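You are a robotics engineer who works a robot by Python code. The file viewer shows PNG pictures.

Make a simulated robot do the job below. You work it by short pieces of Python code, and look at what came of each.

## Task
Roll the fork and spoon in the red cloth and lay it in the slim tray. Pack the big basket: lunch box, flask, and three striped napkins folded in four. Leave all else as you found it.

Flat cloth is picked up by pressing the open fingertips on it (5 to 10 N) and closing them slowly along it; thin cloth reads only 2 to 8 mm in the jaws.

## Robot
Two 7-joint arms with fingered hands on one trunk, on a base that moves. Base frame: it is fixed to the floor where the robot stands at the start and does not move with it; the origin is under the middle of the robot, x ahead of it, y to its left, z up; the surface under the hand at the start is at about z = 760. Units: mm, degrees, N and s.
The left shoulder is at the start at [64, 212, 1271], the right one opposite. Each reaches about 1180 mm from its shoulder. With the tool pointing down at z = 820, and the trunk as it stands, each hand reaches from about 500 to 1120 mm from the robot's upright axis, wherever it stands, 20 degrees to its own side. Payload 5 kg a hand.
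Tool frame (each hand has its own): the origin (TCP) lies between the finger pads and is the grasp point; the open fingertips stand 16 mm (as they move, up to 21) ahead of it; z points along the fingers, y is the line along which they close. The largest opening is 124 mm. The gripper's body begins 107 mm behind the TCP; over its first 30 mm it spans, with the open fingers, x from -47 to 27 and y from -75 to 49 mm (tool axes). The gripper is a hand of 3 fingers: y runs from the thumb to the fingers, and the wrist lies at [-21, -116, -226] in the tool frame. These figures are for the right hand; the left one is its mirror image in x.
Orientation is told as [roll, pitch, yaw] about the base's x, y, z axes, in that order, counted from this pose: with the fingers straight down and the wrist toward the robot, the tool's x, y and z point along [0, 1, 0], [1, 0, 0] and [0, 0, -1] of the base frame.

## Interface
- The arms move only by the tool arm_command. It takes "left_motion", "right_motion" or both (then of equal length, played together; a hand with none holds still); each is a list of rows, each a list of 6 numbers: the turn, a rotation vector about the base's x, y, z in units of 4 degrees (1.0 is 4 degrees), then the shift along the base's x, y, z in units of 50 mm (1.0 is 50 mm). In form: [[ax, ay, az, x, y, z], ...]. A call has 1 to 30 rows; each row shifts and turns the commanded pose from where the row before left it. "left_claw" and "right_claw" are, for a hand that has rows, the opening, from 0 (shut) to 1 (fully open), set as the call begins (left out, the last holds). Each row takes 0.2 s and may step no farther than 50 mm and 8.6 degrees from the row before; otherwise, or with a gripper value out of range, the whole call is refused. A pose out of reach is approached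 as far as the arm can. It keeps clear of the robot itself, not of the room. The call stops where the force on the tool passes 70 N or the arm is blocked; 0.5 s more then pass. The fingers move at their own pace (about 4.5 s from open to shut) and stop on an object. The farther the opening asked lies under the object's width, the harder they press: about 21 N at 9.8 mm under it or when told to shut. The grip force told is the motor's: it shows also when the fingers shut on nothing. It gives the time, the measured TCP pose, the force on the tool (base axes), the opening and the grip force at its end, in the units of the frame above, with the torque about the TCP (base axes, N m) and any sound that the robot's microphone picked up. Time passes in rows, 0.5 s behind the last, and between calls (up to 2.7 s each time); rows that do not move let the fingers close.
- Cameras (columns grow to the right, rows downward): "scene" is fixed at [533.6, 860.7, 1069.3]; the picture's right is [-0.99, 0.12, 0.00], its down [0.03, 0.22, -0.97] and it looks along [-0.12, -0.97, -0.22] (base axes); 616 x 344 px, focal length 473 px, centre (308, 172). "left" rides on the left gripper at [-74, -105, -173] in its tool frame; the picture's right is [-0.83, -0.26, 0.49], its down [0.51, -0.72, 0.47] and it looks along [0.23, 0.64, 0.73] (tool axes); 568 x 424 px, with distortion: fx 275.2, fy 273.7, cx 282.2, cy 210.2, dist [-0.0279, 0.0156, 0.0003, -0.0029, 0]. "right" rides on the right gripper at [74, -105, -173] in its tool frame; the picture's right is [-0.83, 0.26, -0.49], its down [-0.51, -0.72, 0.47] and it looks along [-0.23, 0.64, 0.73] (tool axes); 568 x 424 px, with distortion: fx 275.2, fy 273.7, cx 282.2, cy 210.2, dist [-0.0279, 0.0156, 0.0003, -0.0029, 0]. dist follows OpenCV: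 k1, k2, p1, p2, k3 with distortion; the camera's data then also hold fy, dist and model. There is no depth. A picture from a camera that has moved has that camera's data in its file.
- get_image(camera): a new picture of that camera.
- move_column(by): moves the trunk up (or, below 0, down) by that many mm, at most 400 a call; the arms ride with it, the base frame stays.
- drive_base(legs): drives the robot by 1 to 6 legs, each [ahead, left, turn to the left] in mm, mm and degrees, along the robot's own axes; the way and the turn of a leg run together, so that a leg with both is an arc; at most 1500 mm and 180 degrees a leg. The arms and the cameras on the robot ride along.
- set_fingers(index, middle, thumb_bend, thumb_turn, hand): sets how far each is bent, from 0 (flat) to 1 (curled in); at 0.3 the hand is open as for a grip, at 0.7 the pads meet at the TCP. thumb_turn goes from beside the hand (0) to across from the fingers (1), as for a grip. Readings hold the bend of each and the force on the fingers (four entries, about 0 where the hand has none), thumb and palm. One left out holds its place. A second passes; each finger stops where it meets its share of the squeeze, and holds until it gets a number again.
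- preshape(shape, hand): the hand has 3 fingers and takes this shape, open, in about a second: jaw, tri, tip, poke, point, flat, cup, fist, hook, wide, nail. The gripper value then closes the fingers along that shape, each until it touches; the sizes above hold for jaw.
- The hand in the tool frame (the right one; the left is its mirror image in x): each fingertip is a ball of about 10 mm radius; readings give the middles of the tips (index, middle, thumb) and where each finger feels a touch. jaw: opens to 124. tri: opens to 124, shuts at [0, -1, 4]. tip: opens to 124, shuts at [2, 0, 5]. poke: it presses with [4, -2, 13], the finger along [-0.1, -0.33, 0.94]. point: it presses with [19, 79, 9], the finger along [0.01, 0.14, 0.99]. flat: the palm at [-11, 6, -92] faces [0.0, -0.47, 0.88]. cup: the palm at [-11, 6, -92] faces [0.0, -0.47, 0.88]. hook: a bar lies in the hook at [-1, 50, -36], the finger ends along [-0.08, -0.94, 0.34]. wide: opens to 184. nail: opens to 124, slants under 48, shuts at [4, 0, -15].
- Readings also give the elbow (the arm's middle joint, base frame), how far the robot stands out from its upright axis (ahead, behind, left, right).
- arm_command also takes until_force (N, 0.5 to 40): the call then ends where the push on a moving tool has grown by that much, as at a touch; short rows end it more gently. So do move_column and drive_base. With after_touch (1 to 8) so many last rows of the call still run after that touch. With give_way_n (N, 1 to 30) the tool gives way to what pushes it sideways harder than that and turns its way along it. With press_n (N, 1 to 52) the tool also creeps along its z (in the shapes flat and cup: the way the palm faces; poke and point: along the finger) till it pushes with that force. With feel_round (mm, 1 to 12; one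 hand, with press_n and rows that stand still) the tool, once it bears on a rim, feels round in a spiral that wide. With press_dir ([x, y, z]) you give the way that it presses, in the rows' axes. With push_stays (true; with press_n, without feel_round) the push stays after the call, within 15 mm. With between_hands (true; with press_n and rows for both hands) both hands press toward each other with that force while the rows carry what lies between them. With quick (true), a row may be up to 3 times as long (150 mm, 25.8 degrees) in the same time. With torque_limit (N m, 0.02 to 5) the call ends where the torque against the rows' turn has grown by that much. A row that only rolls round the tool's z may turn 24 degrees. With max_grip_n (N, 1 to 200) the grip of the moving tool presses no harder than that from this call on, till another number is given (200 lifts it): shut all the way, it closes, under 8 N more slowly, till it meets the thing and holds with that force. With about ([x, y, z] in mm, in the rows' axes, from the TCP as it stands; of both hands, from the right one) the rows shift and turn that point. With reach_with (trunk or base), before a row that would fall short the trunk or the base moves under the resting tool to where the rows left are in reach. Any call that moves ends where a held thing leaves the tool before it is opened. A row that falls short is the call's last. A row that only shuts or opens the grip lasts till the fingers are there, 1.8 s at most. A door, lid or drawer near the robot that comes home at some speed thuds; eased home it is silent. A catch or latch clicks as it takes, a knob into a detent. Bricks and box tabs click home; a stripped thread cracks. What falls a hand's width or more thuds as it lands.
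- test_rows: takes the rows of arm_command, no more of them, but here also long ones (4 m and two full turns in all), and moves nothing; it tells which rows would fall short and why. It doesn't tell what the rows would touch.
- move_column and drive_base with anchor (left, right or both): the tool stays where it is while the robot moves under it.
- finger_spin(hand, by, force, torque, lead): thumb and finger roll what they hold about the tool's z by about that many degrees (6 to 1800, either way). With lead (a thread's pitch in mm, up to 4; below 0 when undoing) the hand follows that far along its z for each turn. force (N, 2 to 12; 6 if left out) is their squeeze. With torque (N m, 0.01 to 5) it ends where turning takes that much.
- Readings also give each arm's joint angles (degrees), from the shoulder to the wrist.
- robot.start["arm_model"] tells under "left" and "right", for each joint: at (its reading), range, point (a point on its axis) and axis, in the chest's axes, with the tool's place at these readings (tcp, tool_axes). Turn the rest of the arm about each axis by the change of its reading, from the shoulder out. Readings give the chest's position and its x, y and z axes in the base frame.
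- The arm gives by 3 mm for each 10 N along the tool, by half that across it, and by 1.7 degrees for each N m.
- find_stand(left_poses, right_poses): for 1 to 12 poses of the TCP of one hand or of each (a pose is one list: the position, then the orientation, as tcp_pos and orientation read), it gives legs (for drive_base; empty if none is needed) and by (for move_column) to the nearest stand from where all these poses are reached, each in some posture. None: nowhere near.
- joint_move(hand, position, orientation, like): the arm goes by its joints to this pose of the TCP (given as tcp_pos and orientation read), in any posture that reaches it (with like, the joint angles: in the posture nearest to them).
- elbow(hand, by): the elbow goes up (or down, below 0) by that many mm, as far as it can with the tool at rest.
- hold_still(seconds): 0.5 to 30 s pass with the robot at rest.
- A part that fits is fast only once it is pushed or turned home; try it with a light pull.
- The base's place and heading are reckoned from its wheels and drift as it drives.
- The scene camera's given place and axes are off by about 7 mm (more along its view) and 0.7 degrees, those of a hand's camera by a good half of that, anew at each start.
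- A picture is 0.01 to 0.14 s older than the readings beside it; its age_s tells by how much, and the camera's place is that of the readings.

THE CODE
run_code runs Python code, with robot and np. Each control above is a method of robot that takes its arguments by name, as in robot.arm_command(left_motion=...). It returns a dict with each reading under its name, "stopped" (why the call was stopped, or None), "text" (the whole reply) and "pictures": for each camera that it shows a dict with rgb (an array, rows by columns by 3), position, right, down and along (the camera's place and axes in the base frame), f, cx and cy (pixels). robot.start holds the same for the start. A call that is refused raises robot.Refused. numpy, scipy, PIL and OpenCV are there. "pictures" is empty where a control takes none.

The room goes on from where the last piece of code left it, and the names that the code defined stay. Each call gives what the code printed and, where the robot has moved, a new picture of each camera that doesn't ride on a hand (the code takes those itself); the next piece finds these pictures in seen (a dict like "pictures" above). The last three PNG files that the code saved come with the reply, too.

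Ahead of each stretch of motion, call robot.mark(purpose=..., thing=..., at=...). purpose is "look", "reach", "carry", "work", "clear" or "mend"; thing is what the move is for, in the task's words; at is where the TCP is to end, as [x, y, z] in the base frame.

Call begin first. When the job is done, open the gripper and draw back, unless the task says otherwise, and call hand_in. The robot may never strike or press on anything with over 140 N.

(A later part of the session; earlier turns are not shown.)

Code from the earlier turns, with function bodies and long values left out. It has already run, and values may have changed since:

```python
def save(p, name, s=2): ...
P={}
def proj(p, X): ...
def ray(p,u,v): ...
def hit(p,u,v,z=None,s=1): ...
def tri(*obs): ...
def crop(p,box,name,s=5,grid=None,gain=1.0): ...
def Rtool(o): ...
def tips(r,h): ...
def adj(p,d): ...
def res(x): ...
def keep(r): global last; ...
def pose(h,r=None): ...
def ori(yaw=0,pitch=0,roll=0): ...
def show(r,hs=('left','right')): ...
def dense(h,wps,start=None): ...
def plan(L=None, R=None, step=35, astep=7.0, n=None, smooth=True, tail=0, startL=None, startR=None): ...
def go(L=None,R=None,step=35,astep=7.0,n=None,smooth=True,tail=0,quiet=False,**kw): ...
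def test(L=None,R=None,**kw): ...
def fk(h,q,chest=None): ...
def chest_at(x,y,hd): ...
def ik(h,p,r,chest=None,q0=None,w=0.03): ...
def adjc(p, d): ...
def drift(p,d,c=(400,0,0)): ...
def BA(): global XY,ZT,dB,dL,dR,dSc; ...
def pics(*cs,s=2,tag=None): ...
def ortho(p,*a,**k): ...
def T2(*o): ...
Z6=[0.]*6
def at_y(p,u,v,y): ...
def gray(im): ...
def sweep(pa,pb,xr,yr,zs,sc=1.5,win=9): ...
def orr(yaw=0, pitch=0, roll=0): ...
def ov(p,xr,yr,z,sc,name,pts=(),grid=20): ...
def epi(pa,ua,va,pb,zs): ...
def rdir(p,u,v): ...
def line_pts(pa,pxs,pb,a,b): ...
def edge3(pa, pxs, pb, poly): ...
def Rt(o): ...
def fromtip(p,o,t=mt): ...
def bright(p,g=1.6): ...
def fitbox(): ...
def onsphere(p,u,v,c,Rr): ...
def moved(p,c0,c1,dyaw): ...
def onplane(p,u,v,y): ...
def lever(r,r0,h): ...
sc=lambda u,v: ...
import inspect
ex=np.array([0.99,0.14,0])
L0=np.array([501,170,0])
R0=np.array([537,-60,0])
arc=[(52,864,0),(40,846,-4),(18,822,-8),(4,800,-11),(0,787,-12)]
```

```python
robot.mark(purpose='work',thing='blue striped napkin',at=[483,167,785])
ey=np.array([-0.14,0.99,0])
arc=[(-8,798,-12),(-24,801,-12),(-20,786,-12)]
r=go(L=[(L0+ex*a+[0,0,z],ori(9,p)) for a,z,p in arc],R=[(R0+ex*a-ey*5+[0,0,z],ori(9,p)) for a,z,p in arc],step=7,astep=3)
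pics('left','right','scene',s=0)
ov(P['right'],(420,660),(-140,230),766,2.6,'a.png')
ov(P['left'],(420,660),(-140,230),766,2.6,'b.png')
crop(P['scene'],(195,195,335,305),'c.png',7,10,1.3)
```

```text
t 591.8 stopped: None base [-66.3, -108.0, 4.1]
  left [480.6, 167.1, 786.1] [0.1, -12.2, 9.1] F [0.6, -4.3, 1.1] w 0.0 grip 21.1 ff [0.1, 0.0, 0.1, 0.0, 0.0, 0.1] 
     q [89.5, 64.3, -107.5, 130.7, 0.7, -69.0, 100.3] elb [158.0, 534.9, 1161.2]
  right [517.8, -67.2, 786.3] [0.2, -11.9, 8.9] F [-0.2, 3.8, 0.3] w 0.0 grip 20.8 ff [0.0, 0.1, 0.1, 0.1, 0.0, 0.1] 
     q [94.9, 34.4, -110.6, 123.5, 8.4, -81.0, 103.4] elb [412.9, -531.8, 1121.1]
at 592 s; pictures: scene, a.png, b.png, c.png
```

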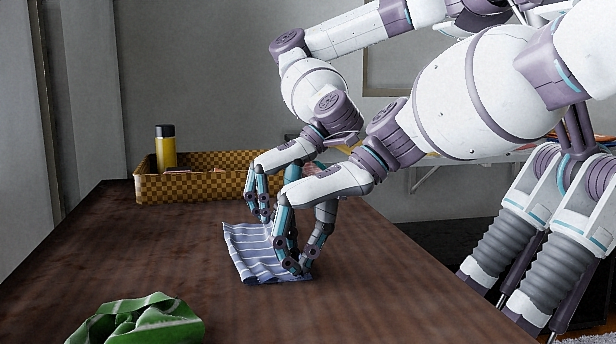

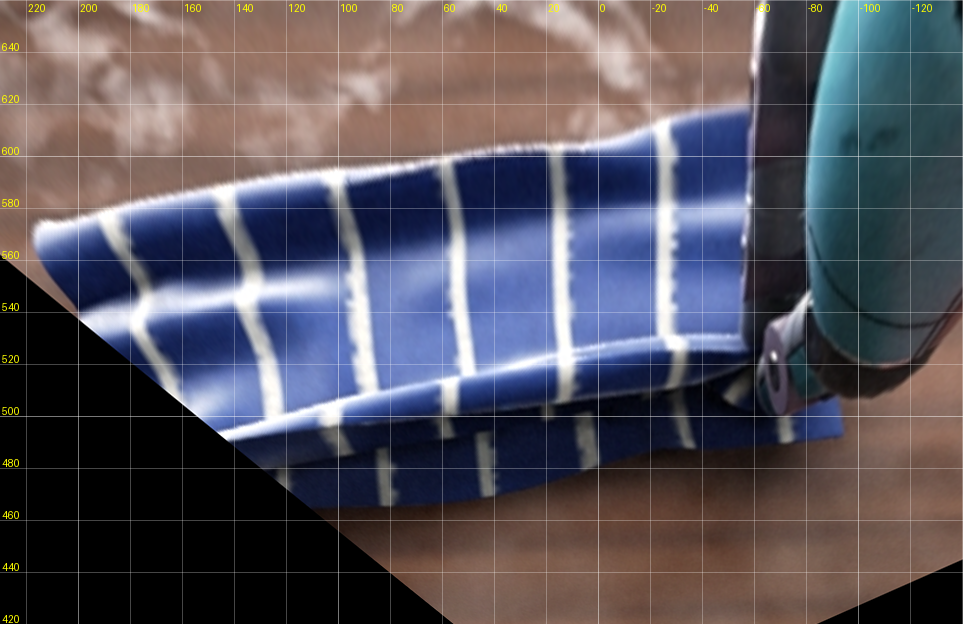

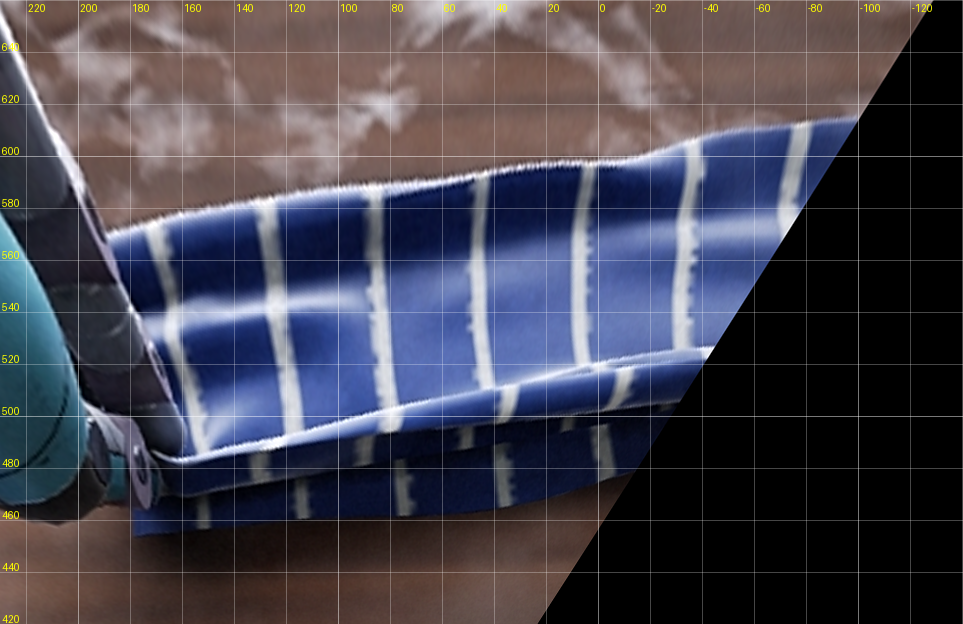

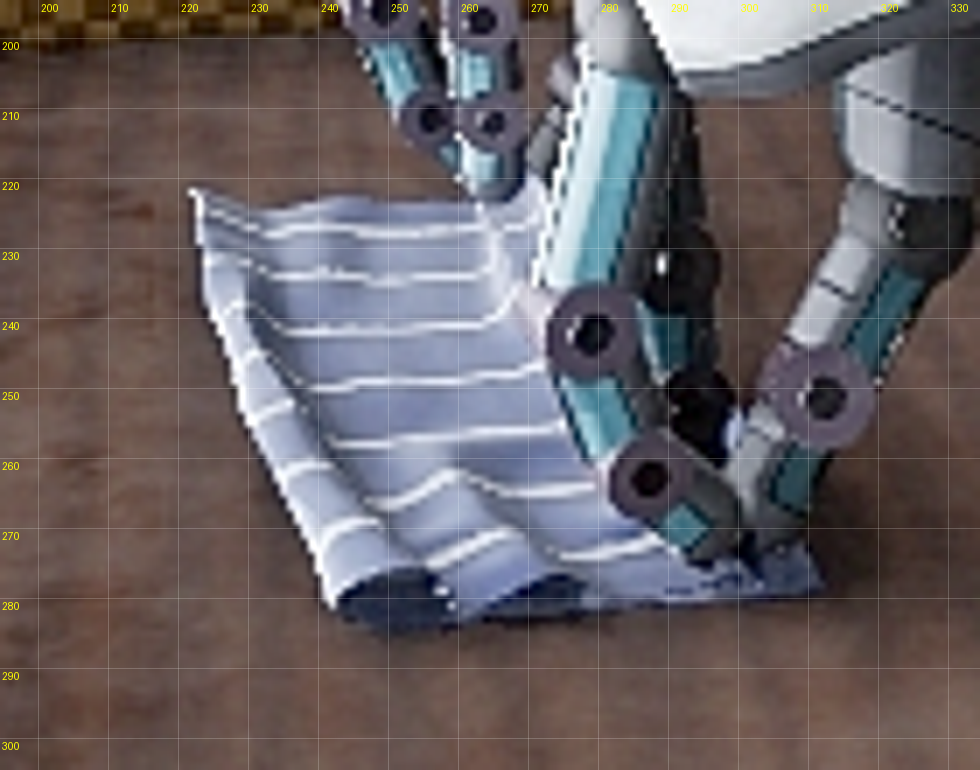

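```python
robot.mark(purpose='clear',thing='blue striped napkin',at=[478,166,830])
r=keep(robot.arm_command(left_motion=[Z6]*5+[[0,0,0,0,0,0.06],[0,0,0,0,0,0.2]],right_motion=[Z6]*5+[[0,0,0,0,0,0.06],[0,0,0,0,0,0.2]],left_claw=0.3,right_claw=0.3)); show(r,['left','right'])
pics('left','right','scene',s=0)
ov(P['right'],(420,660),(-140,230),766,2.6,'a.png')
ov(P['left'],(420,660),(-140,230),766,2.6,'b.png')
crop(P['scene'],(195,195,335,305),'c.png',7,10,1.3)
```

```text
t 595.0 stopped: None base [-66.3, -108.0, 4.1]
  left [481.2, 168.1, 798.6] [0.1, -12.4, 9.1] F [0.0, 0.1, 0.3] w 37.7 grip 0.1 ff [0.1, 0.0, 0.0, 0.0, 0.0, 0.0] 
     q [90.2, 65.0, -106.7, 131.8, 1.9, -69.4, 99.2] elb [155.0, 537.0, 1166.1]
  right [518.1, -68.0, 798.5] [0.1, -11.9, 8.9] F [0.2, 0.2, 0.0] w 35.4 grip 0.0 ff [0.0, 0.0, 0.0, 0.0, 0.0, 0.1] 
     q [95.5, 34.8, -109.8, 124.5, 9.4, -81.7, 102.6] elb [412.9, -534.9, 1126.2]
at 595 s; pictures: scene, a.png, b.png, c.png
```

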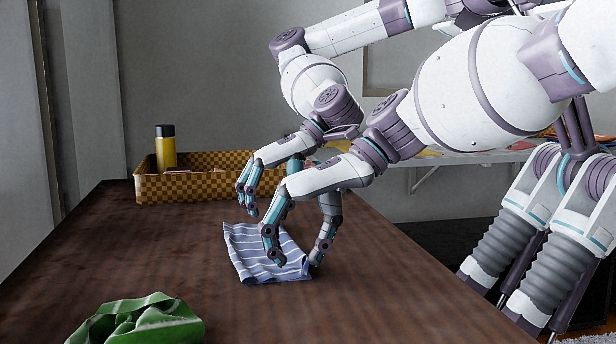

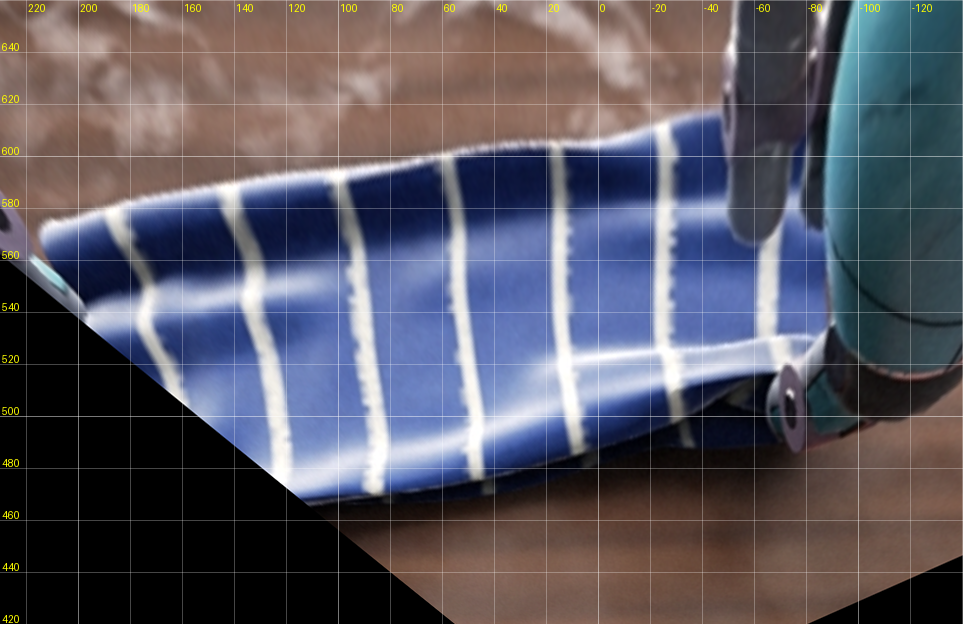

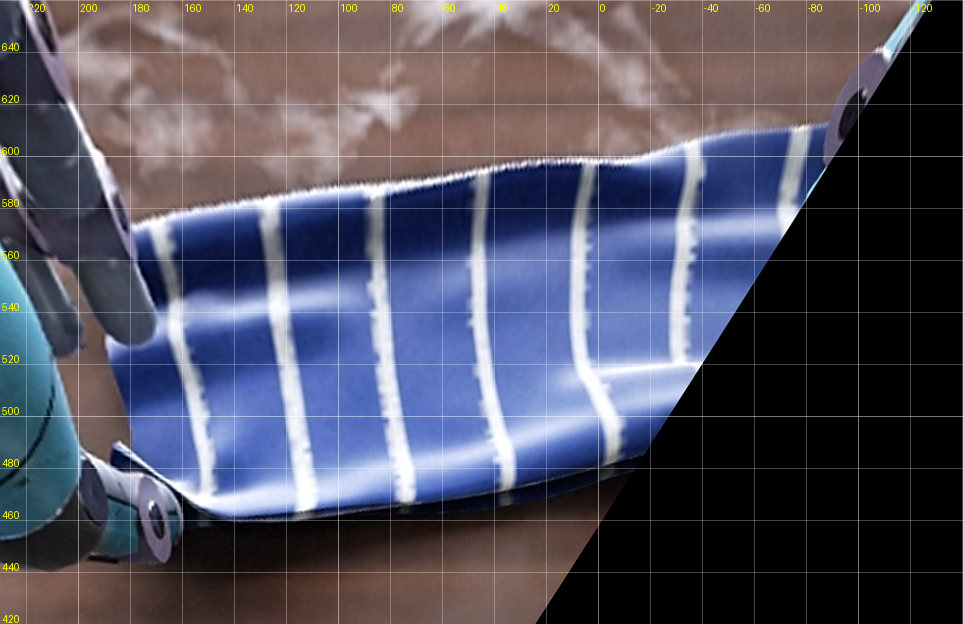

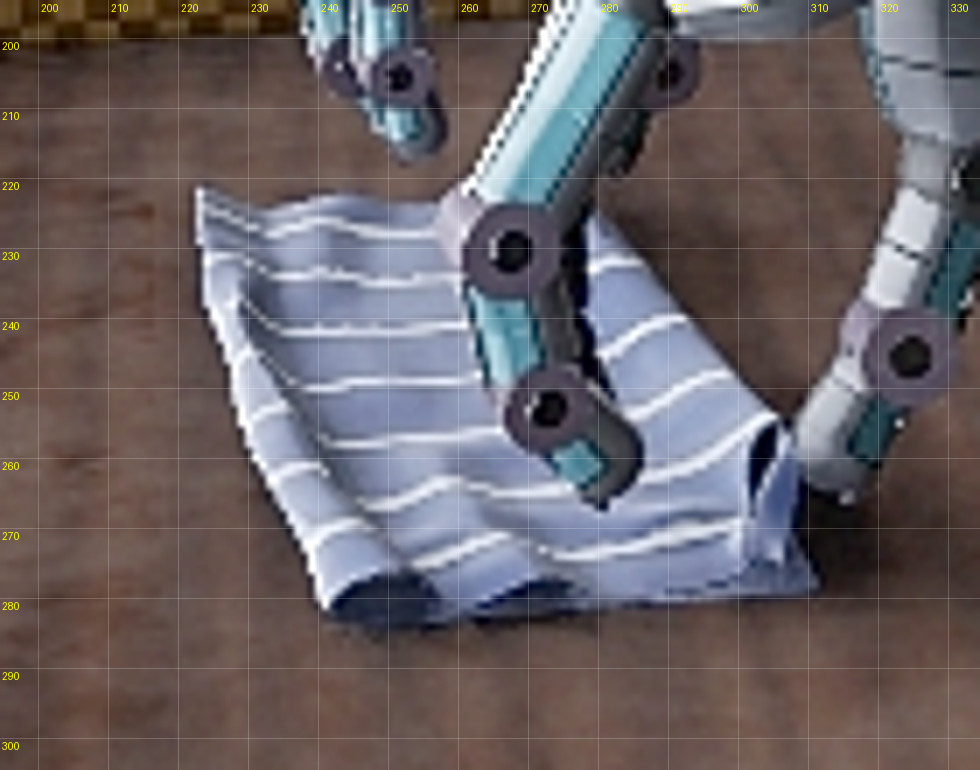

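```python
Lw=[([480,175,850],ori(9,-8)),([500,300,900],ori(12,-3)),([520,400,905],ori(15,0))]
Rw=[([520,-62,845],ori(15,-8)),([528,-5,868],ori(60,-2)),([533,45,845],ori(98,0.1))]
print(test(Lw,Rw))
robot.mark(purpose='reach',thing='blue striped napkin',at=[533,45,845])
r=go(L=Lw,R=Rw,step=30,astep=7.5,right_claw=0.56,left_claw=0.4)
pics('left','right','scene',s=2)
ov(P['right'],(420,660),(-140,230),766,2.6,'a.png')
```

```text
12 rows: every row is in reach
left fingertips at the last pose, as now bent (base frame): [[549.0, 399.0, 901.0], [544.0, 422.0, 901.0], [491.0, 392.0, 903.0]]
right fingertips at the last pose, as now bent (base frame): [[521.0, 71.0, 840.0], [544.0, 75.0, 840.0], [537.0, 16.0, 841.0]]
{'stopped': None, 'text': 'every row is in reach\nleft fingertips at the last pose, as now bent (base frame): [[549.0, 399.0, 901.0], [544.0, 422.0, 901.0], [491.0, 392.0, 903.0]]\nright fingertips at the last pose, as now bent (base frame): [[521.0, 71.0, 840.0], [544.0, 75.0, 840.0], [537.0, 16.0, 841.0]]', 'every row is in reach': '', 'left fingertips at the last pose, as now bent (base frame)': [[549.0, 399.0, 901.0], [544.0, 422.0, 901.0], [491.0, 392.0, 903.0]], 'right fingertips at the last pose, as now bent (base frame)': [[521.0, 71.0, 840.0], [544.0, 75.0, 840.0], [537.0, 16.0, 841.0]], 'pictures': {}}
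t 598.3 stopped: None base [-66.4, -108.0, 4.1]
  left [519.8, 399.2, 905.5] [-0.1, 0.0, 15.0] F [-0.1, -0.2, 0.6] w 49.1 grip 0.1 ff [0.0, 0.0, 0.1, 0.1, 0.0, 0.1] 
     q [104.6, 84.5, -98.5, 118.7, 47.0, -52.2, 61.8] elb [21.9, 580.8, 1253.0]
  right [532.9, 44.4, 844.5] [0.2, -0.1, 98.2] F [1.2, 0.3, 1.0] w 66.8 grip 0.1 ff [0.0, 0.0, 0.0, 0.1, 0.0, 0.0] 
     q [116.9, 23.6, -118.6, 99.8, 110.4, -28.7, -34.4] elb [472.0, -447.2, 1274.8]
at 598 s; pictures: scene, right.png, scene.png, a.png
```

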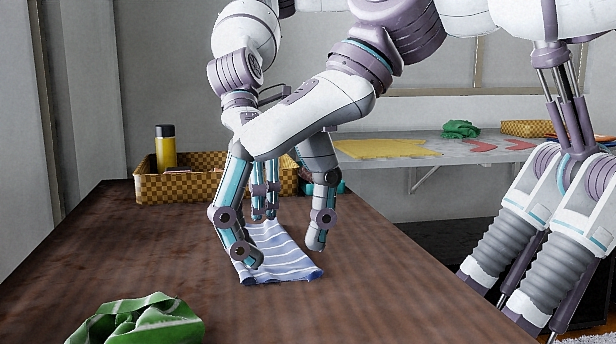

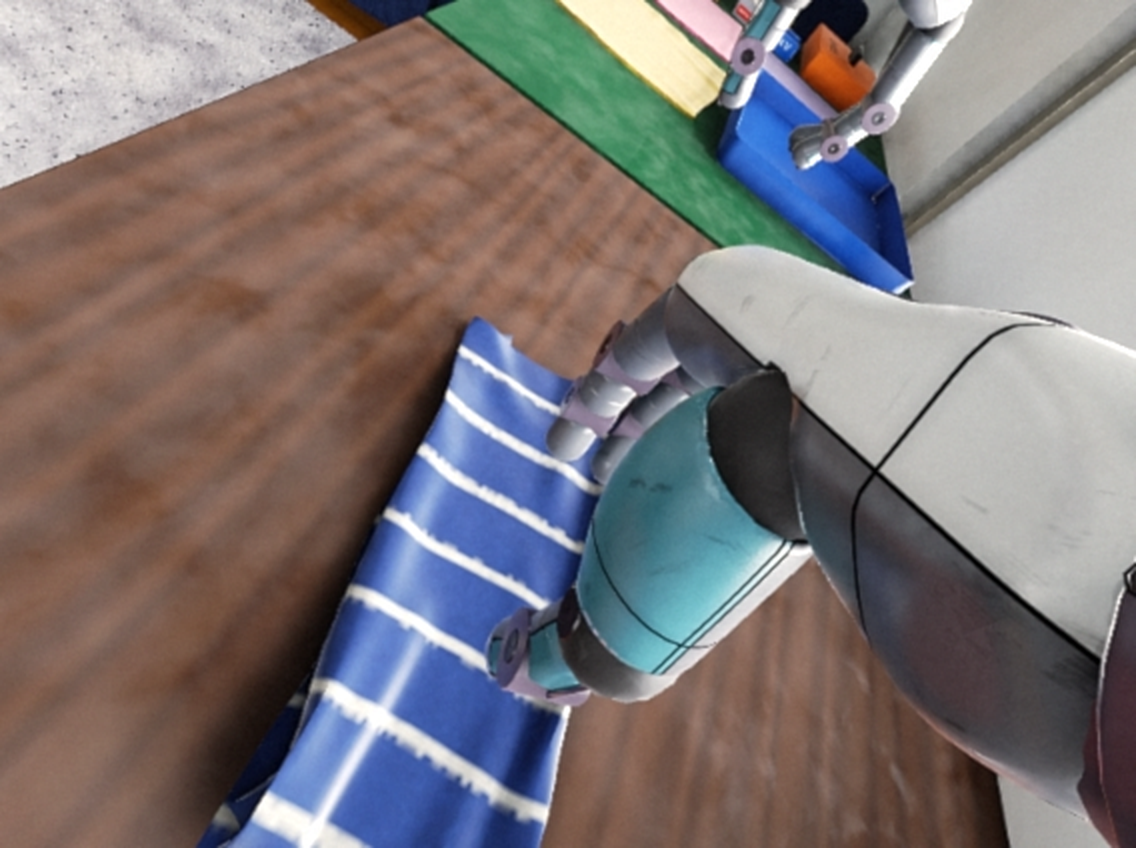

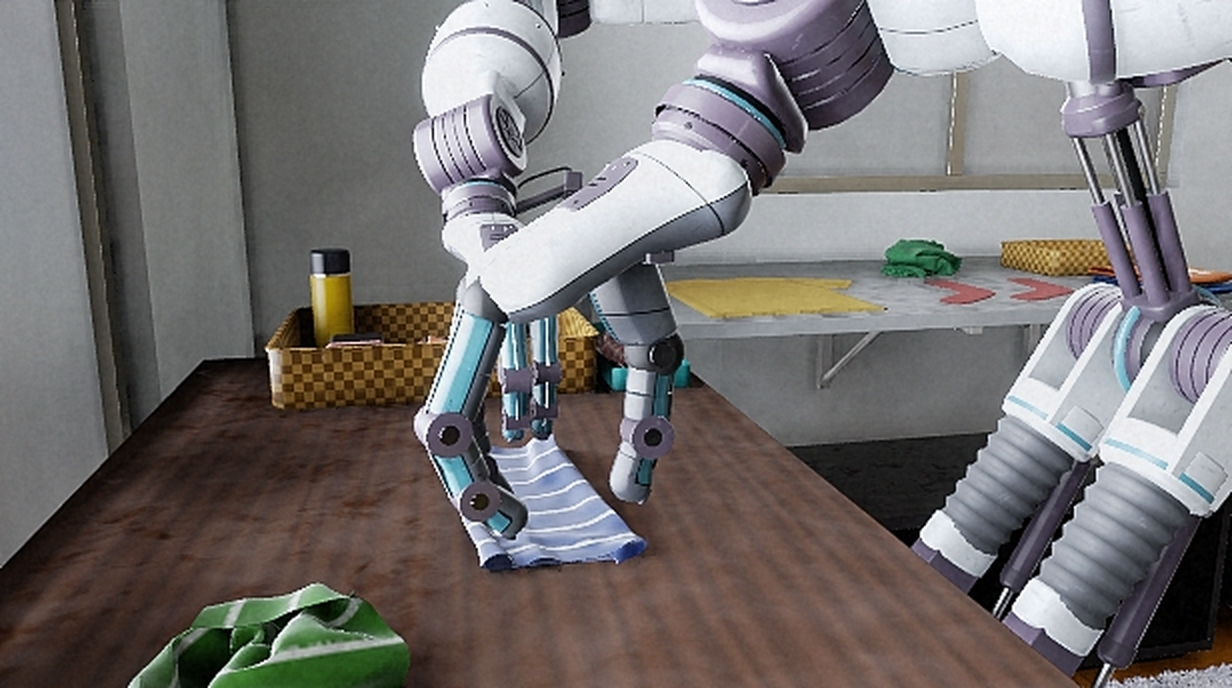

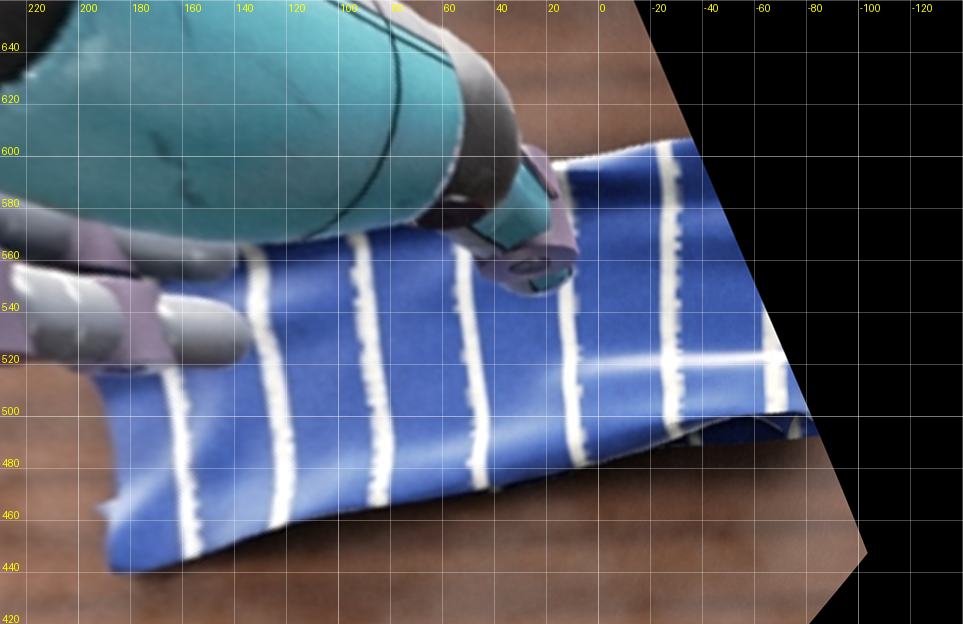

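```python
crop(P['scene'],(230,210,335,295),'c.png',9,10,1.2)
crop(P['right'],(80,270,260,424),'b.png',5,10,1.7)
save(P['left'],'left.png',2)
PJ2=dict(P)
```

```text
at 598 s; pictures: c.png, b.png, left.png
```

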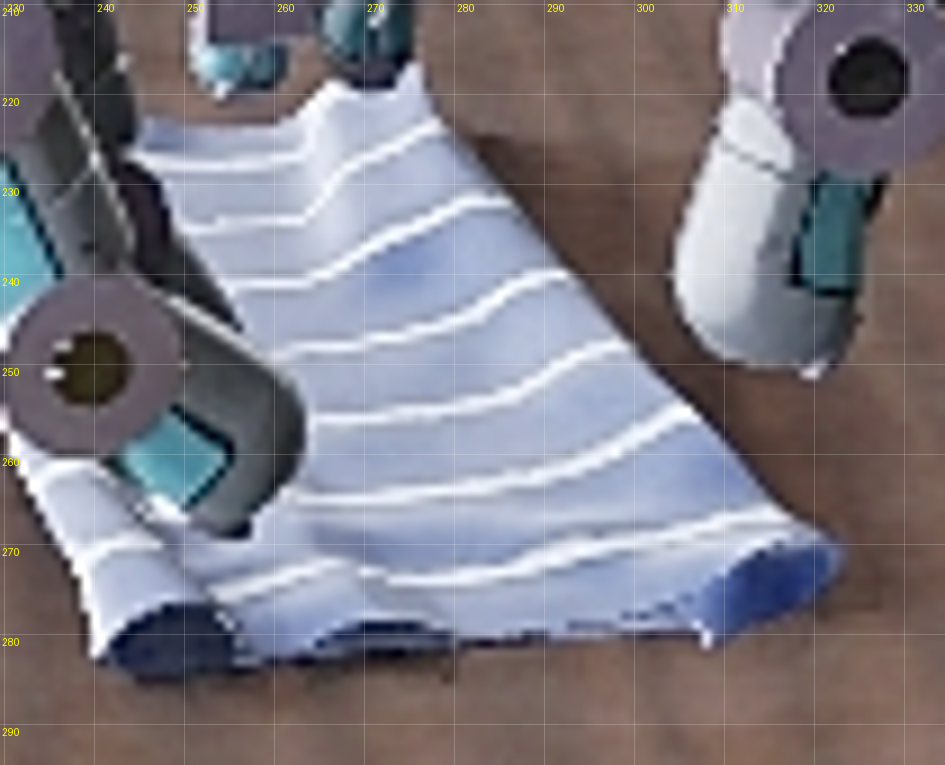

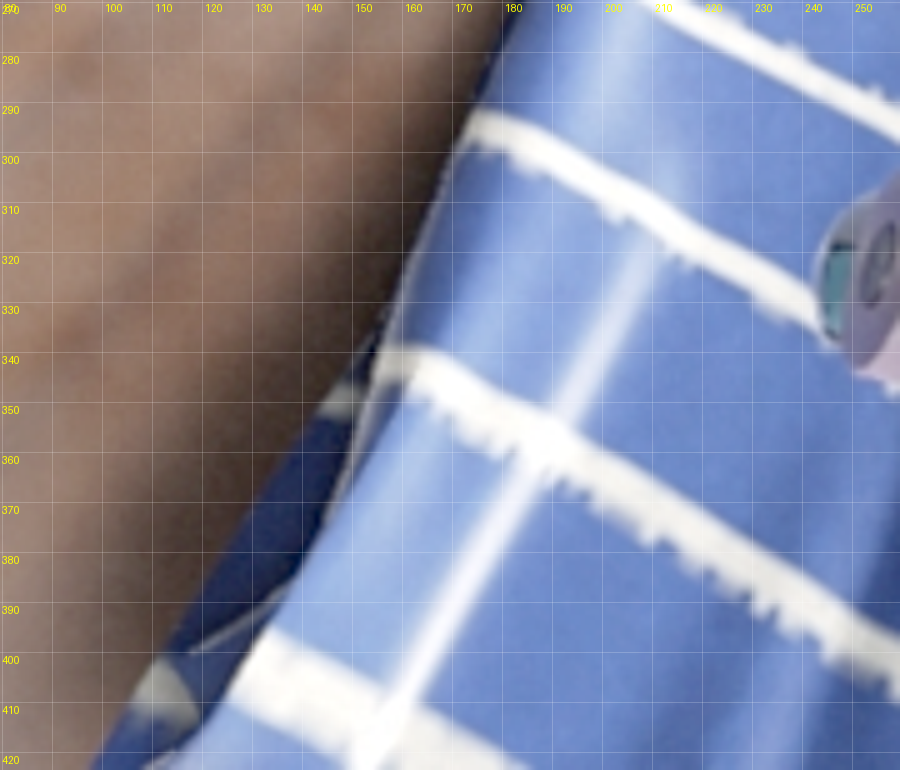

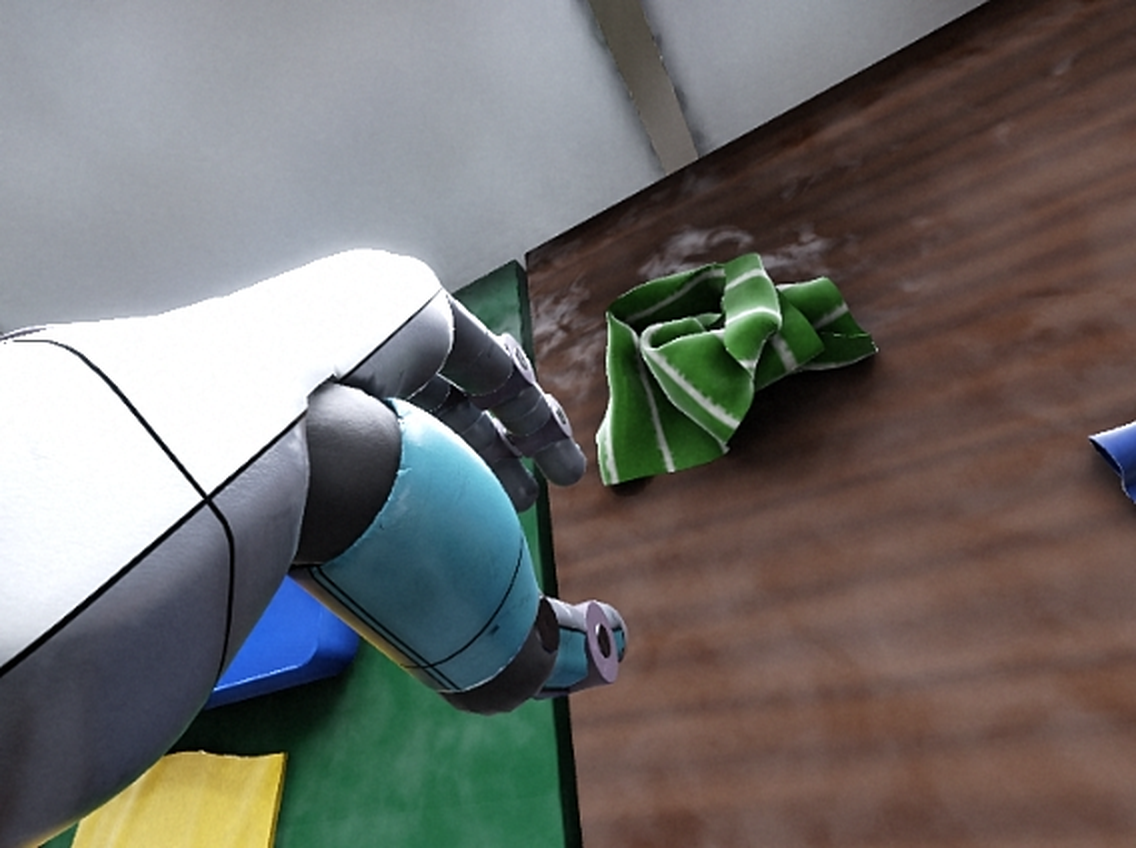

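```python
robot.mark(purpose='reach',thing='blue striped napkin',at=[530,49,779])
r0=go(R=[([530,49,788],ori(98,0.1))],step=20,tail=1)
r=keep(robot.arm_command(right_motion=[[0,0,0,0,0,-0.06]]*2+[Z6]*3,press_n=8)); show(r,['right']); print(lever(r,r0,'right'))
if not r['stopped'] and r['right_contact_force'][2]>5:
    r=keep(robot.arm_command(right_motion=[Z6]*14,right_claw=0,press_n=8)); show(r,['right'])
pics('right','left','scene',s=2)
```

```text
t 599.5 stopped: None base [-66.3, -108.0, 4.1]
  right [529.9, 49.7, 788.4] [-0.1, 0.1, 98.2] F [0.8, 0.7, 0.6] w 66.8 grip 0.0 ff [0.0, 0.1, 0.0, 0.0, 0.0, 0.1] 
     q [112.8, 21.5, -120.4, 96.7, 107.8, -25.6, -34.9] elb [475.1, -429.9, 1242.1]
t 601.0 stopped: None base [-66.3, -108.0, 4.1]
  right [530.2, 50.0, 777.9] [-0.2, 0.0, 98.1] F [0.6, -0.7, 6.8] w 69.7 grip 0.1 ff [0.0, 0.1, 0.0, 0.0, 0.1, 0.0] 
     q [111.6, 21.4, -120.3, 95.9, 107.2, -25.3, -35.3] elb [475.1, -429.0, 1232.0]
Traceback (most recent call last):
  File "code226", line 3, in <module>
    r=keep(robot.arm_command(right_motion=[[0,0,0,0,0,-0.06]]*2+[Z6]*3,press_n=8)); show(r,['right']); print(lever(r,r0,'right'))
                                                                                                             ~~~~~^^^^^^^^^^^^^^
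  File "code205", line 4, in lever
    return np.round(R.T@p,0)[:2],round(F[2],1)
           ~~~~~~~~~~~~~~~~~^^^^
IndexError: invalid index to scalar variable.
at 601 s; pictures: scene
```

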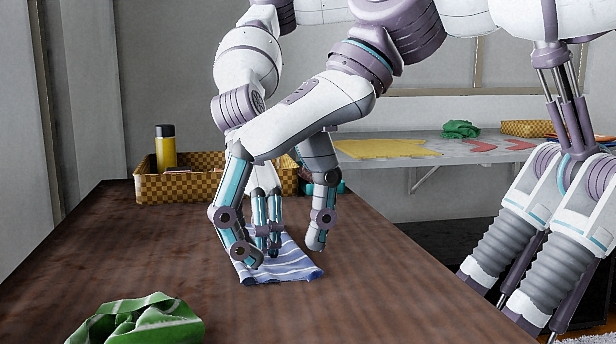

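```python
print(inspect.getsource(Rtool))
import types
for n_,f in list(globals().items()):
    if isinstance(f,types.FunctionType):
        names=set(f.__code__.co_names)
        for c in f.__code__.co_consts:
            if isinstance(c,types.CodeType): names|=set(c.co_names)
        u=names&{'R0','L0','ex','ey','arc','Lw','Rw','rowsL','rowsR','f','r0'}
        if u: print(n_,u)
R0=np.array([[0,1,0],[1,0,0],[0,0,-1]],float).T
print(lever(r,r0,'right'))
r=keep(robot.arm_command(right_motion=[Z6]*14,right_claw=0,press_n=8)); show(r,['right'])
pics('right','left','scene',s=2)
```

```text
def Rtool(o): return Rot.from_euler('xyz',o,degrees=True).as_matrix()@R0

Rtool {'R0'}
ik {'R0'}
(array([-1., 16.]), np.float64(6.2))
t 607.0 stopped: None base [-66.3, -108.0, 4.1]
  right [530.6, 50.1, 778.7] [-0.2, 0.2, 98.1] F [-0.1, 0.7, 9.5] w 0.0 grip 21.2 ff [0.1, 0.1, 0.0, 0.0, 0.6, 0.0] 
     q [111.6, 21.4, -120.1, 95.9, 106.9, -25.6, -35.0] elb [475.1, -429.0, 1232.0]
at 607 s; pictures: scene, right.png, left.png, scene.png
```

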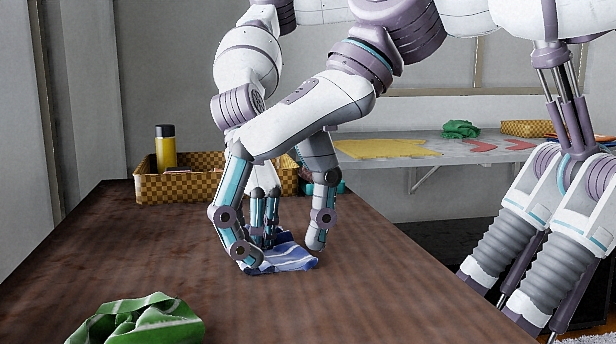

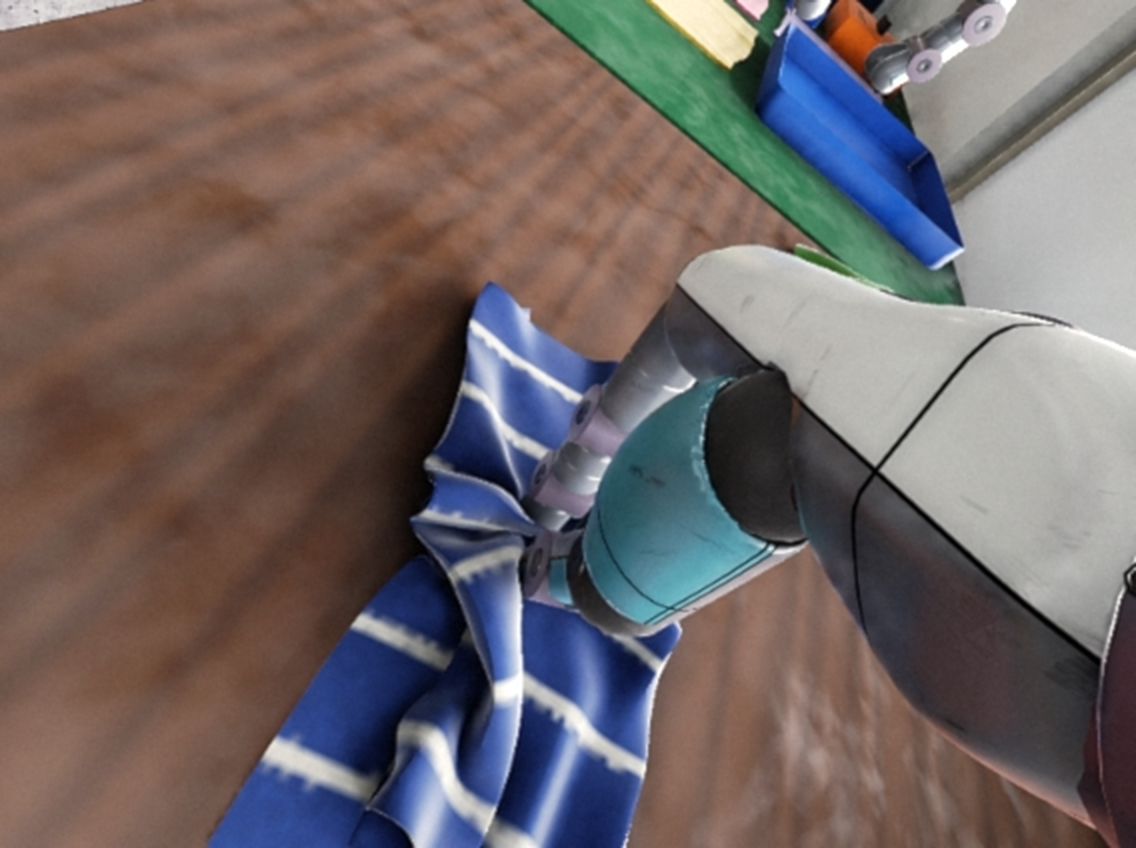

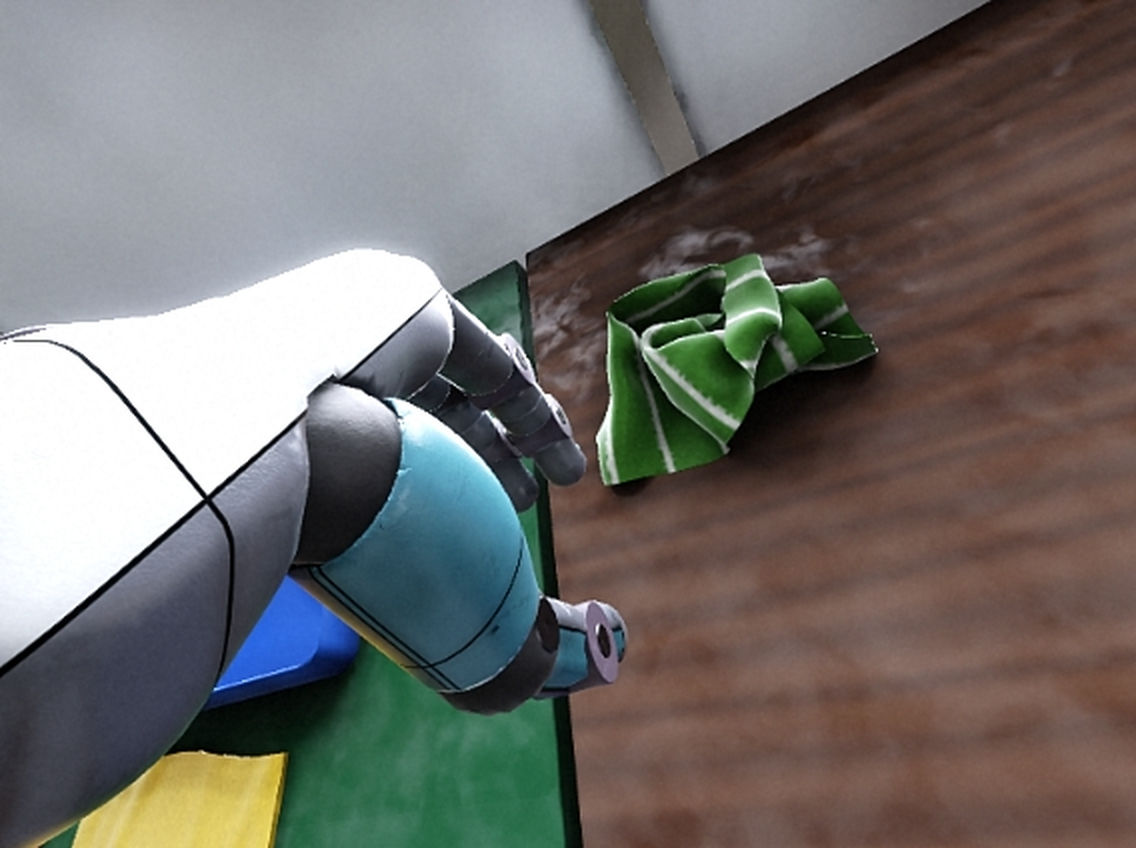

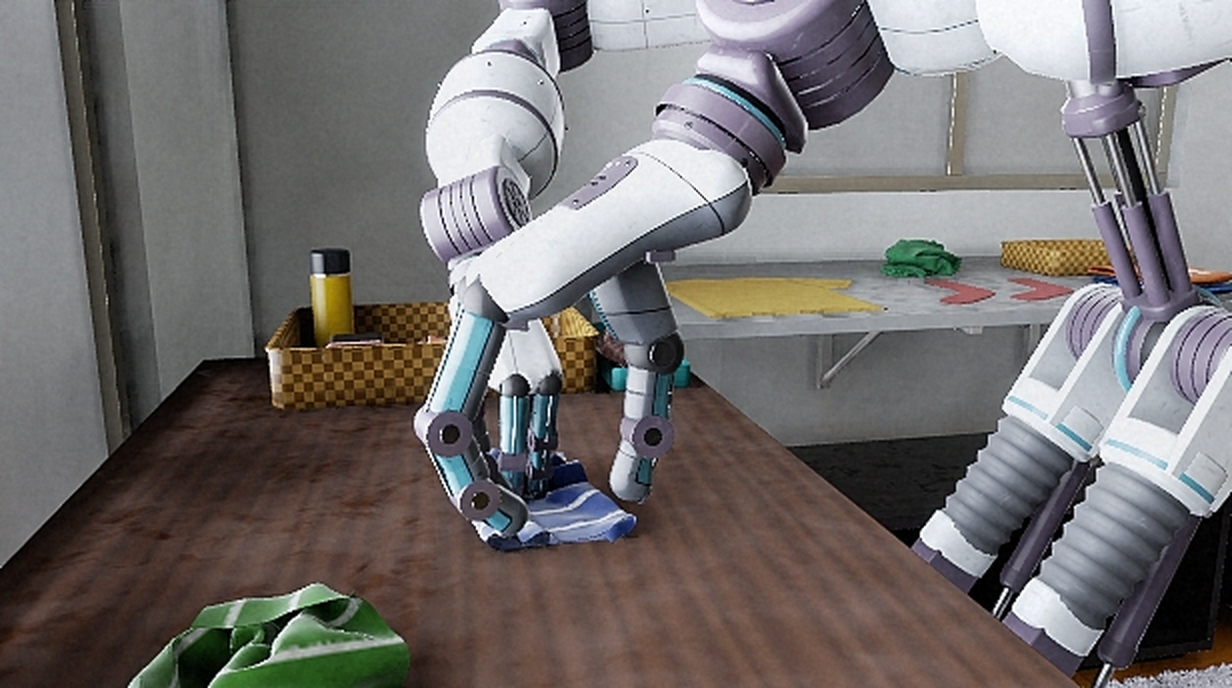

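```python
robot.mark(purpose='work',thing='blue striped napkin',at=[530,49,930])
r=go(R=[([530,50,800],ori(98,0)),([530,49,930],ori(98,0))],step=16)
pics('right','left','scene',s=2)
```

```text
t 609.5 stopped: None base [-66.3, -108.0, 4.1]
  right [529.0, 48.4, 926.1] [0.3, 0.0, 98.1] F [0.8, 0.2, -0.1] w 0.0 grip 20.6 ff [0.1, 0.1, 0.0, 0.0, 0.0, 0.1] 
     q [122.6, 25.4, -115.0, 103.8, 111.9, -33.4, -30.5] elb [466.0, -460.1, 1318.9]
at 611 s; pictures: scene, right.png, left.png, scene.png
```

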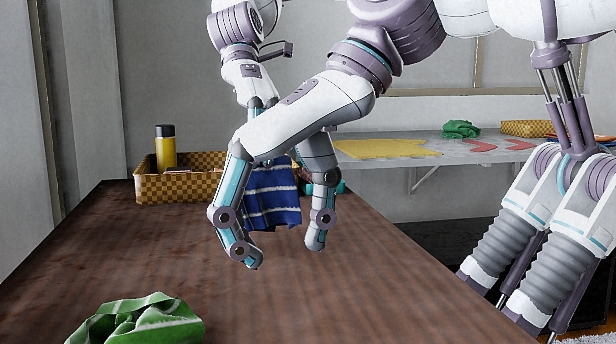

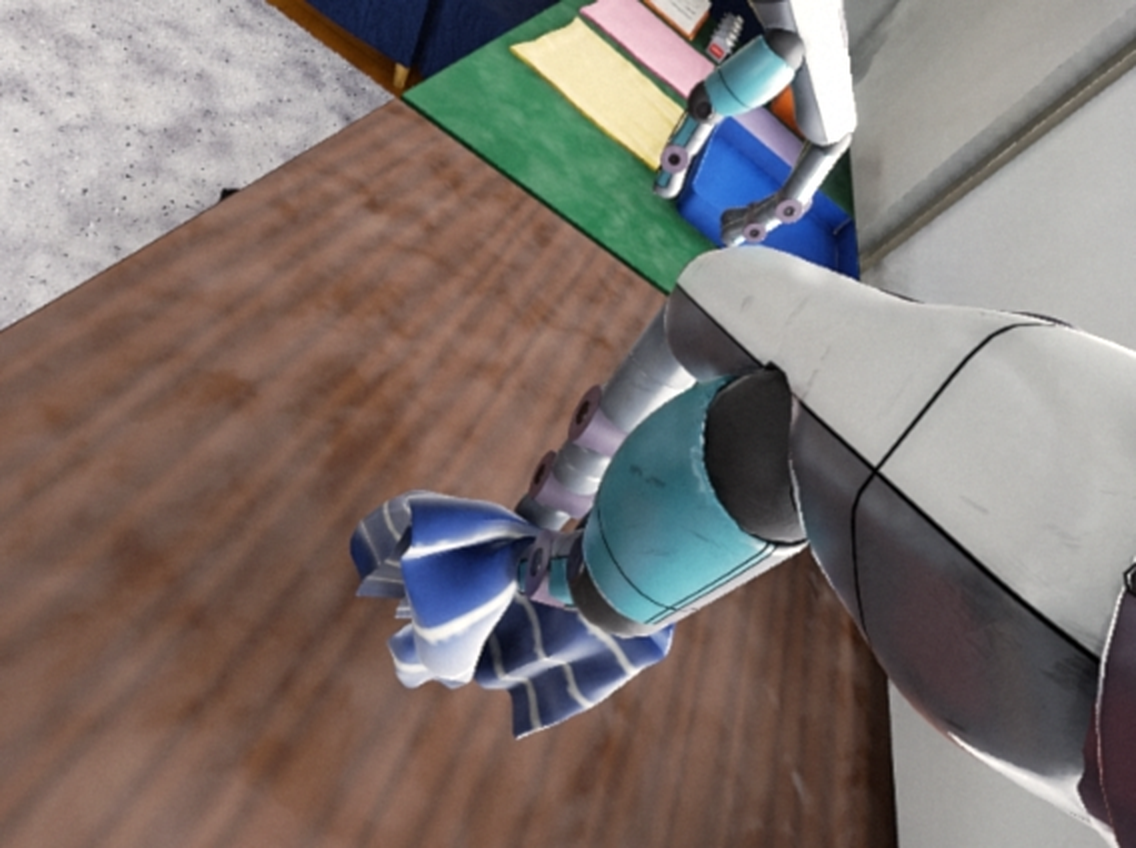

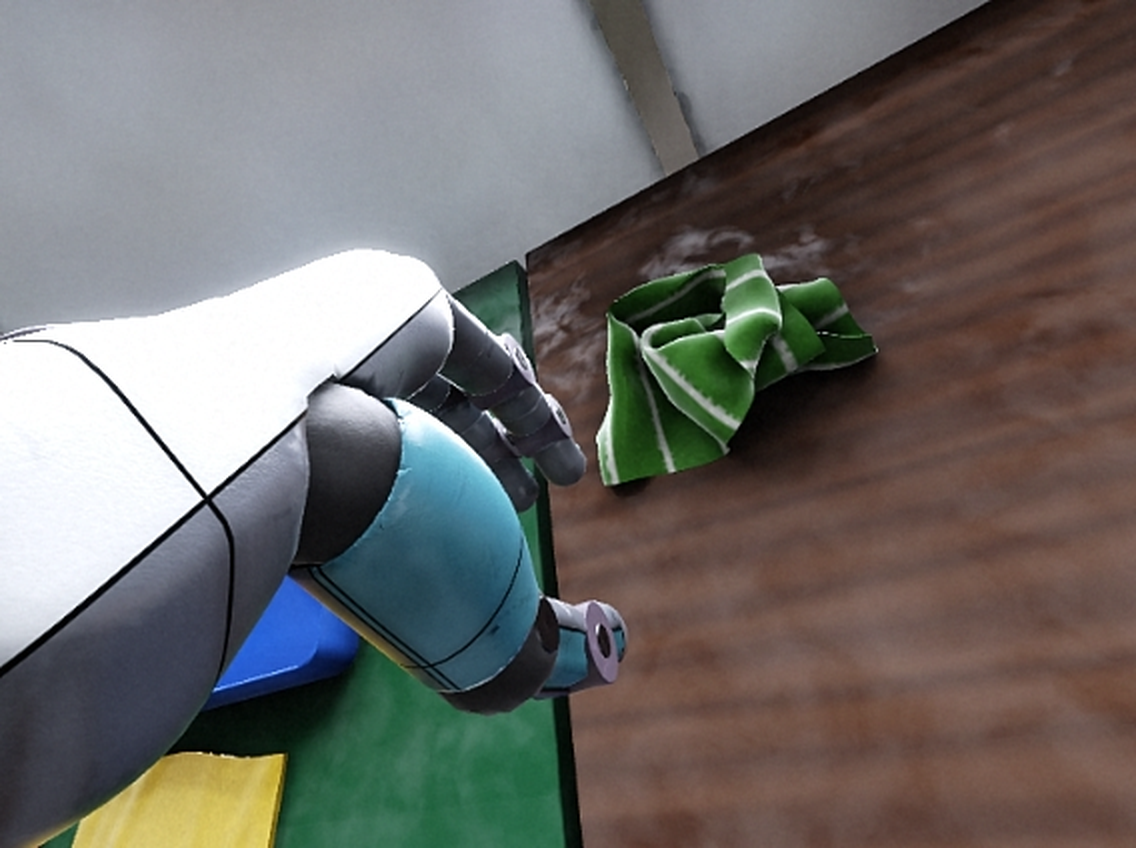

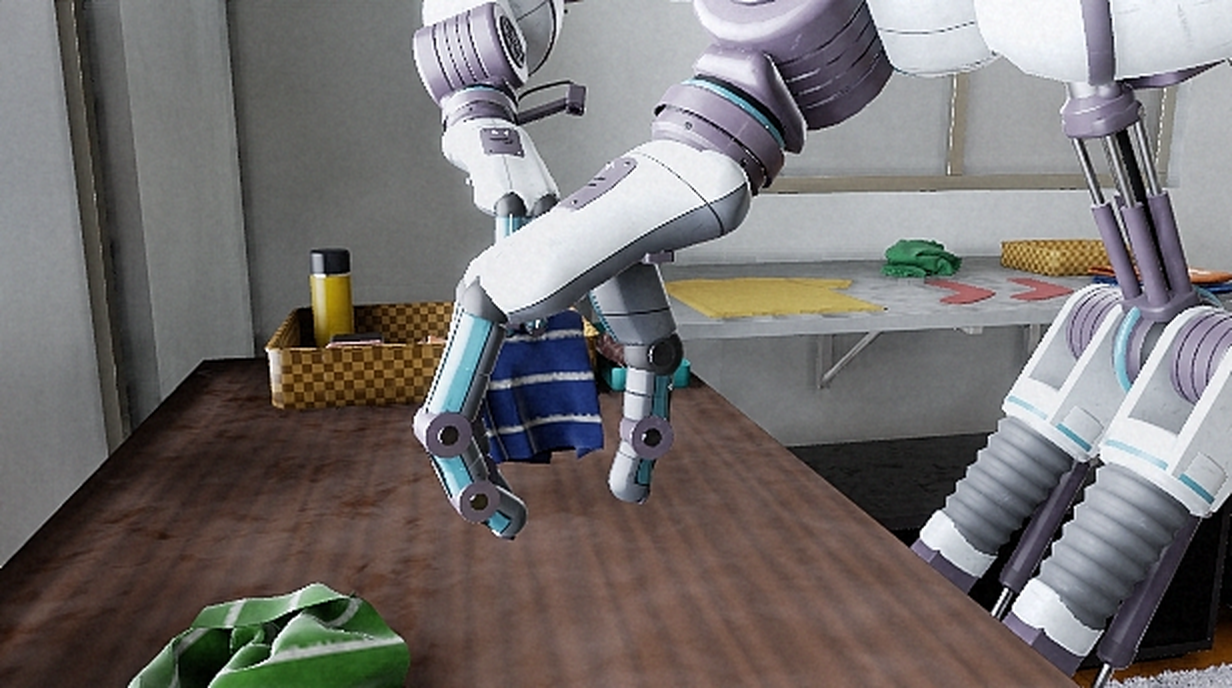

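```python
crop(P['right'],(165,230,345,380),'b.png',6,10,1.4)
crop(P['scene'],(230,140,330,245),'c.png',8,10,1.8)
```

```text
at 611 s; pictures: b.png, c.png
```

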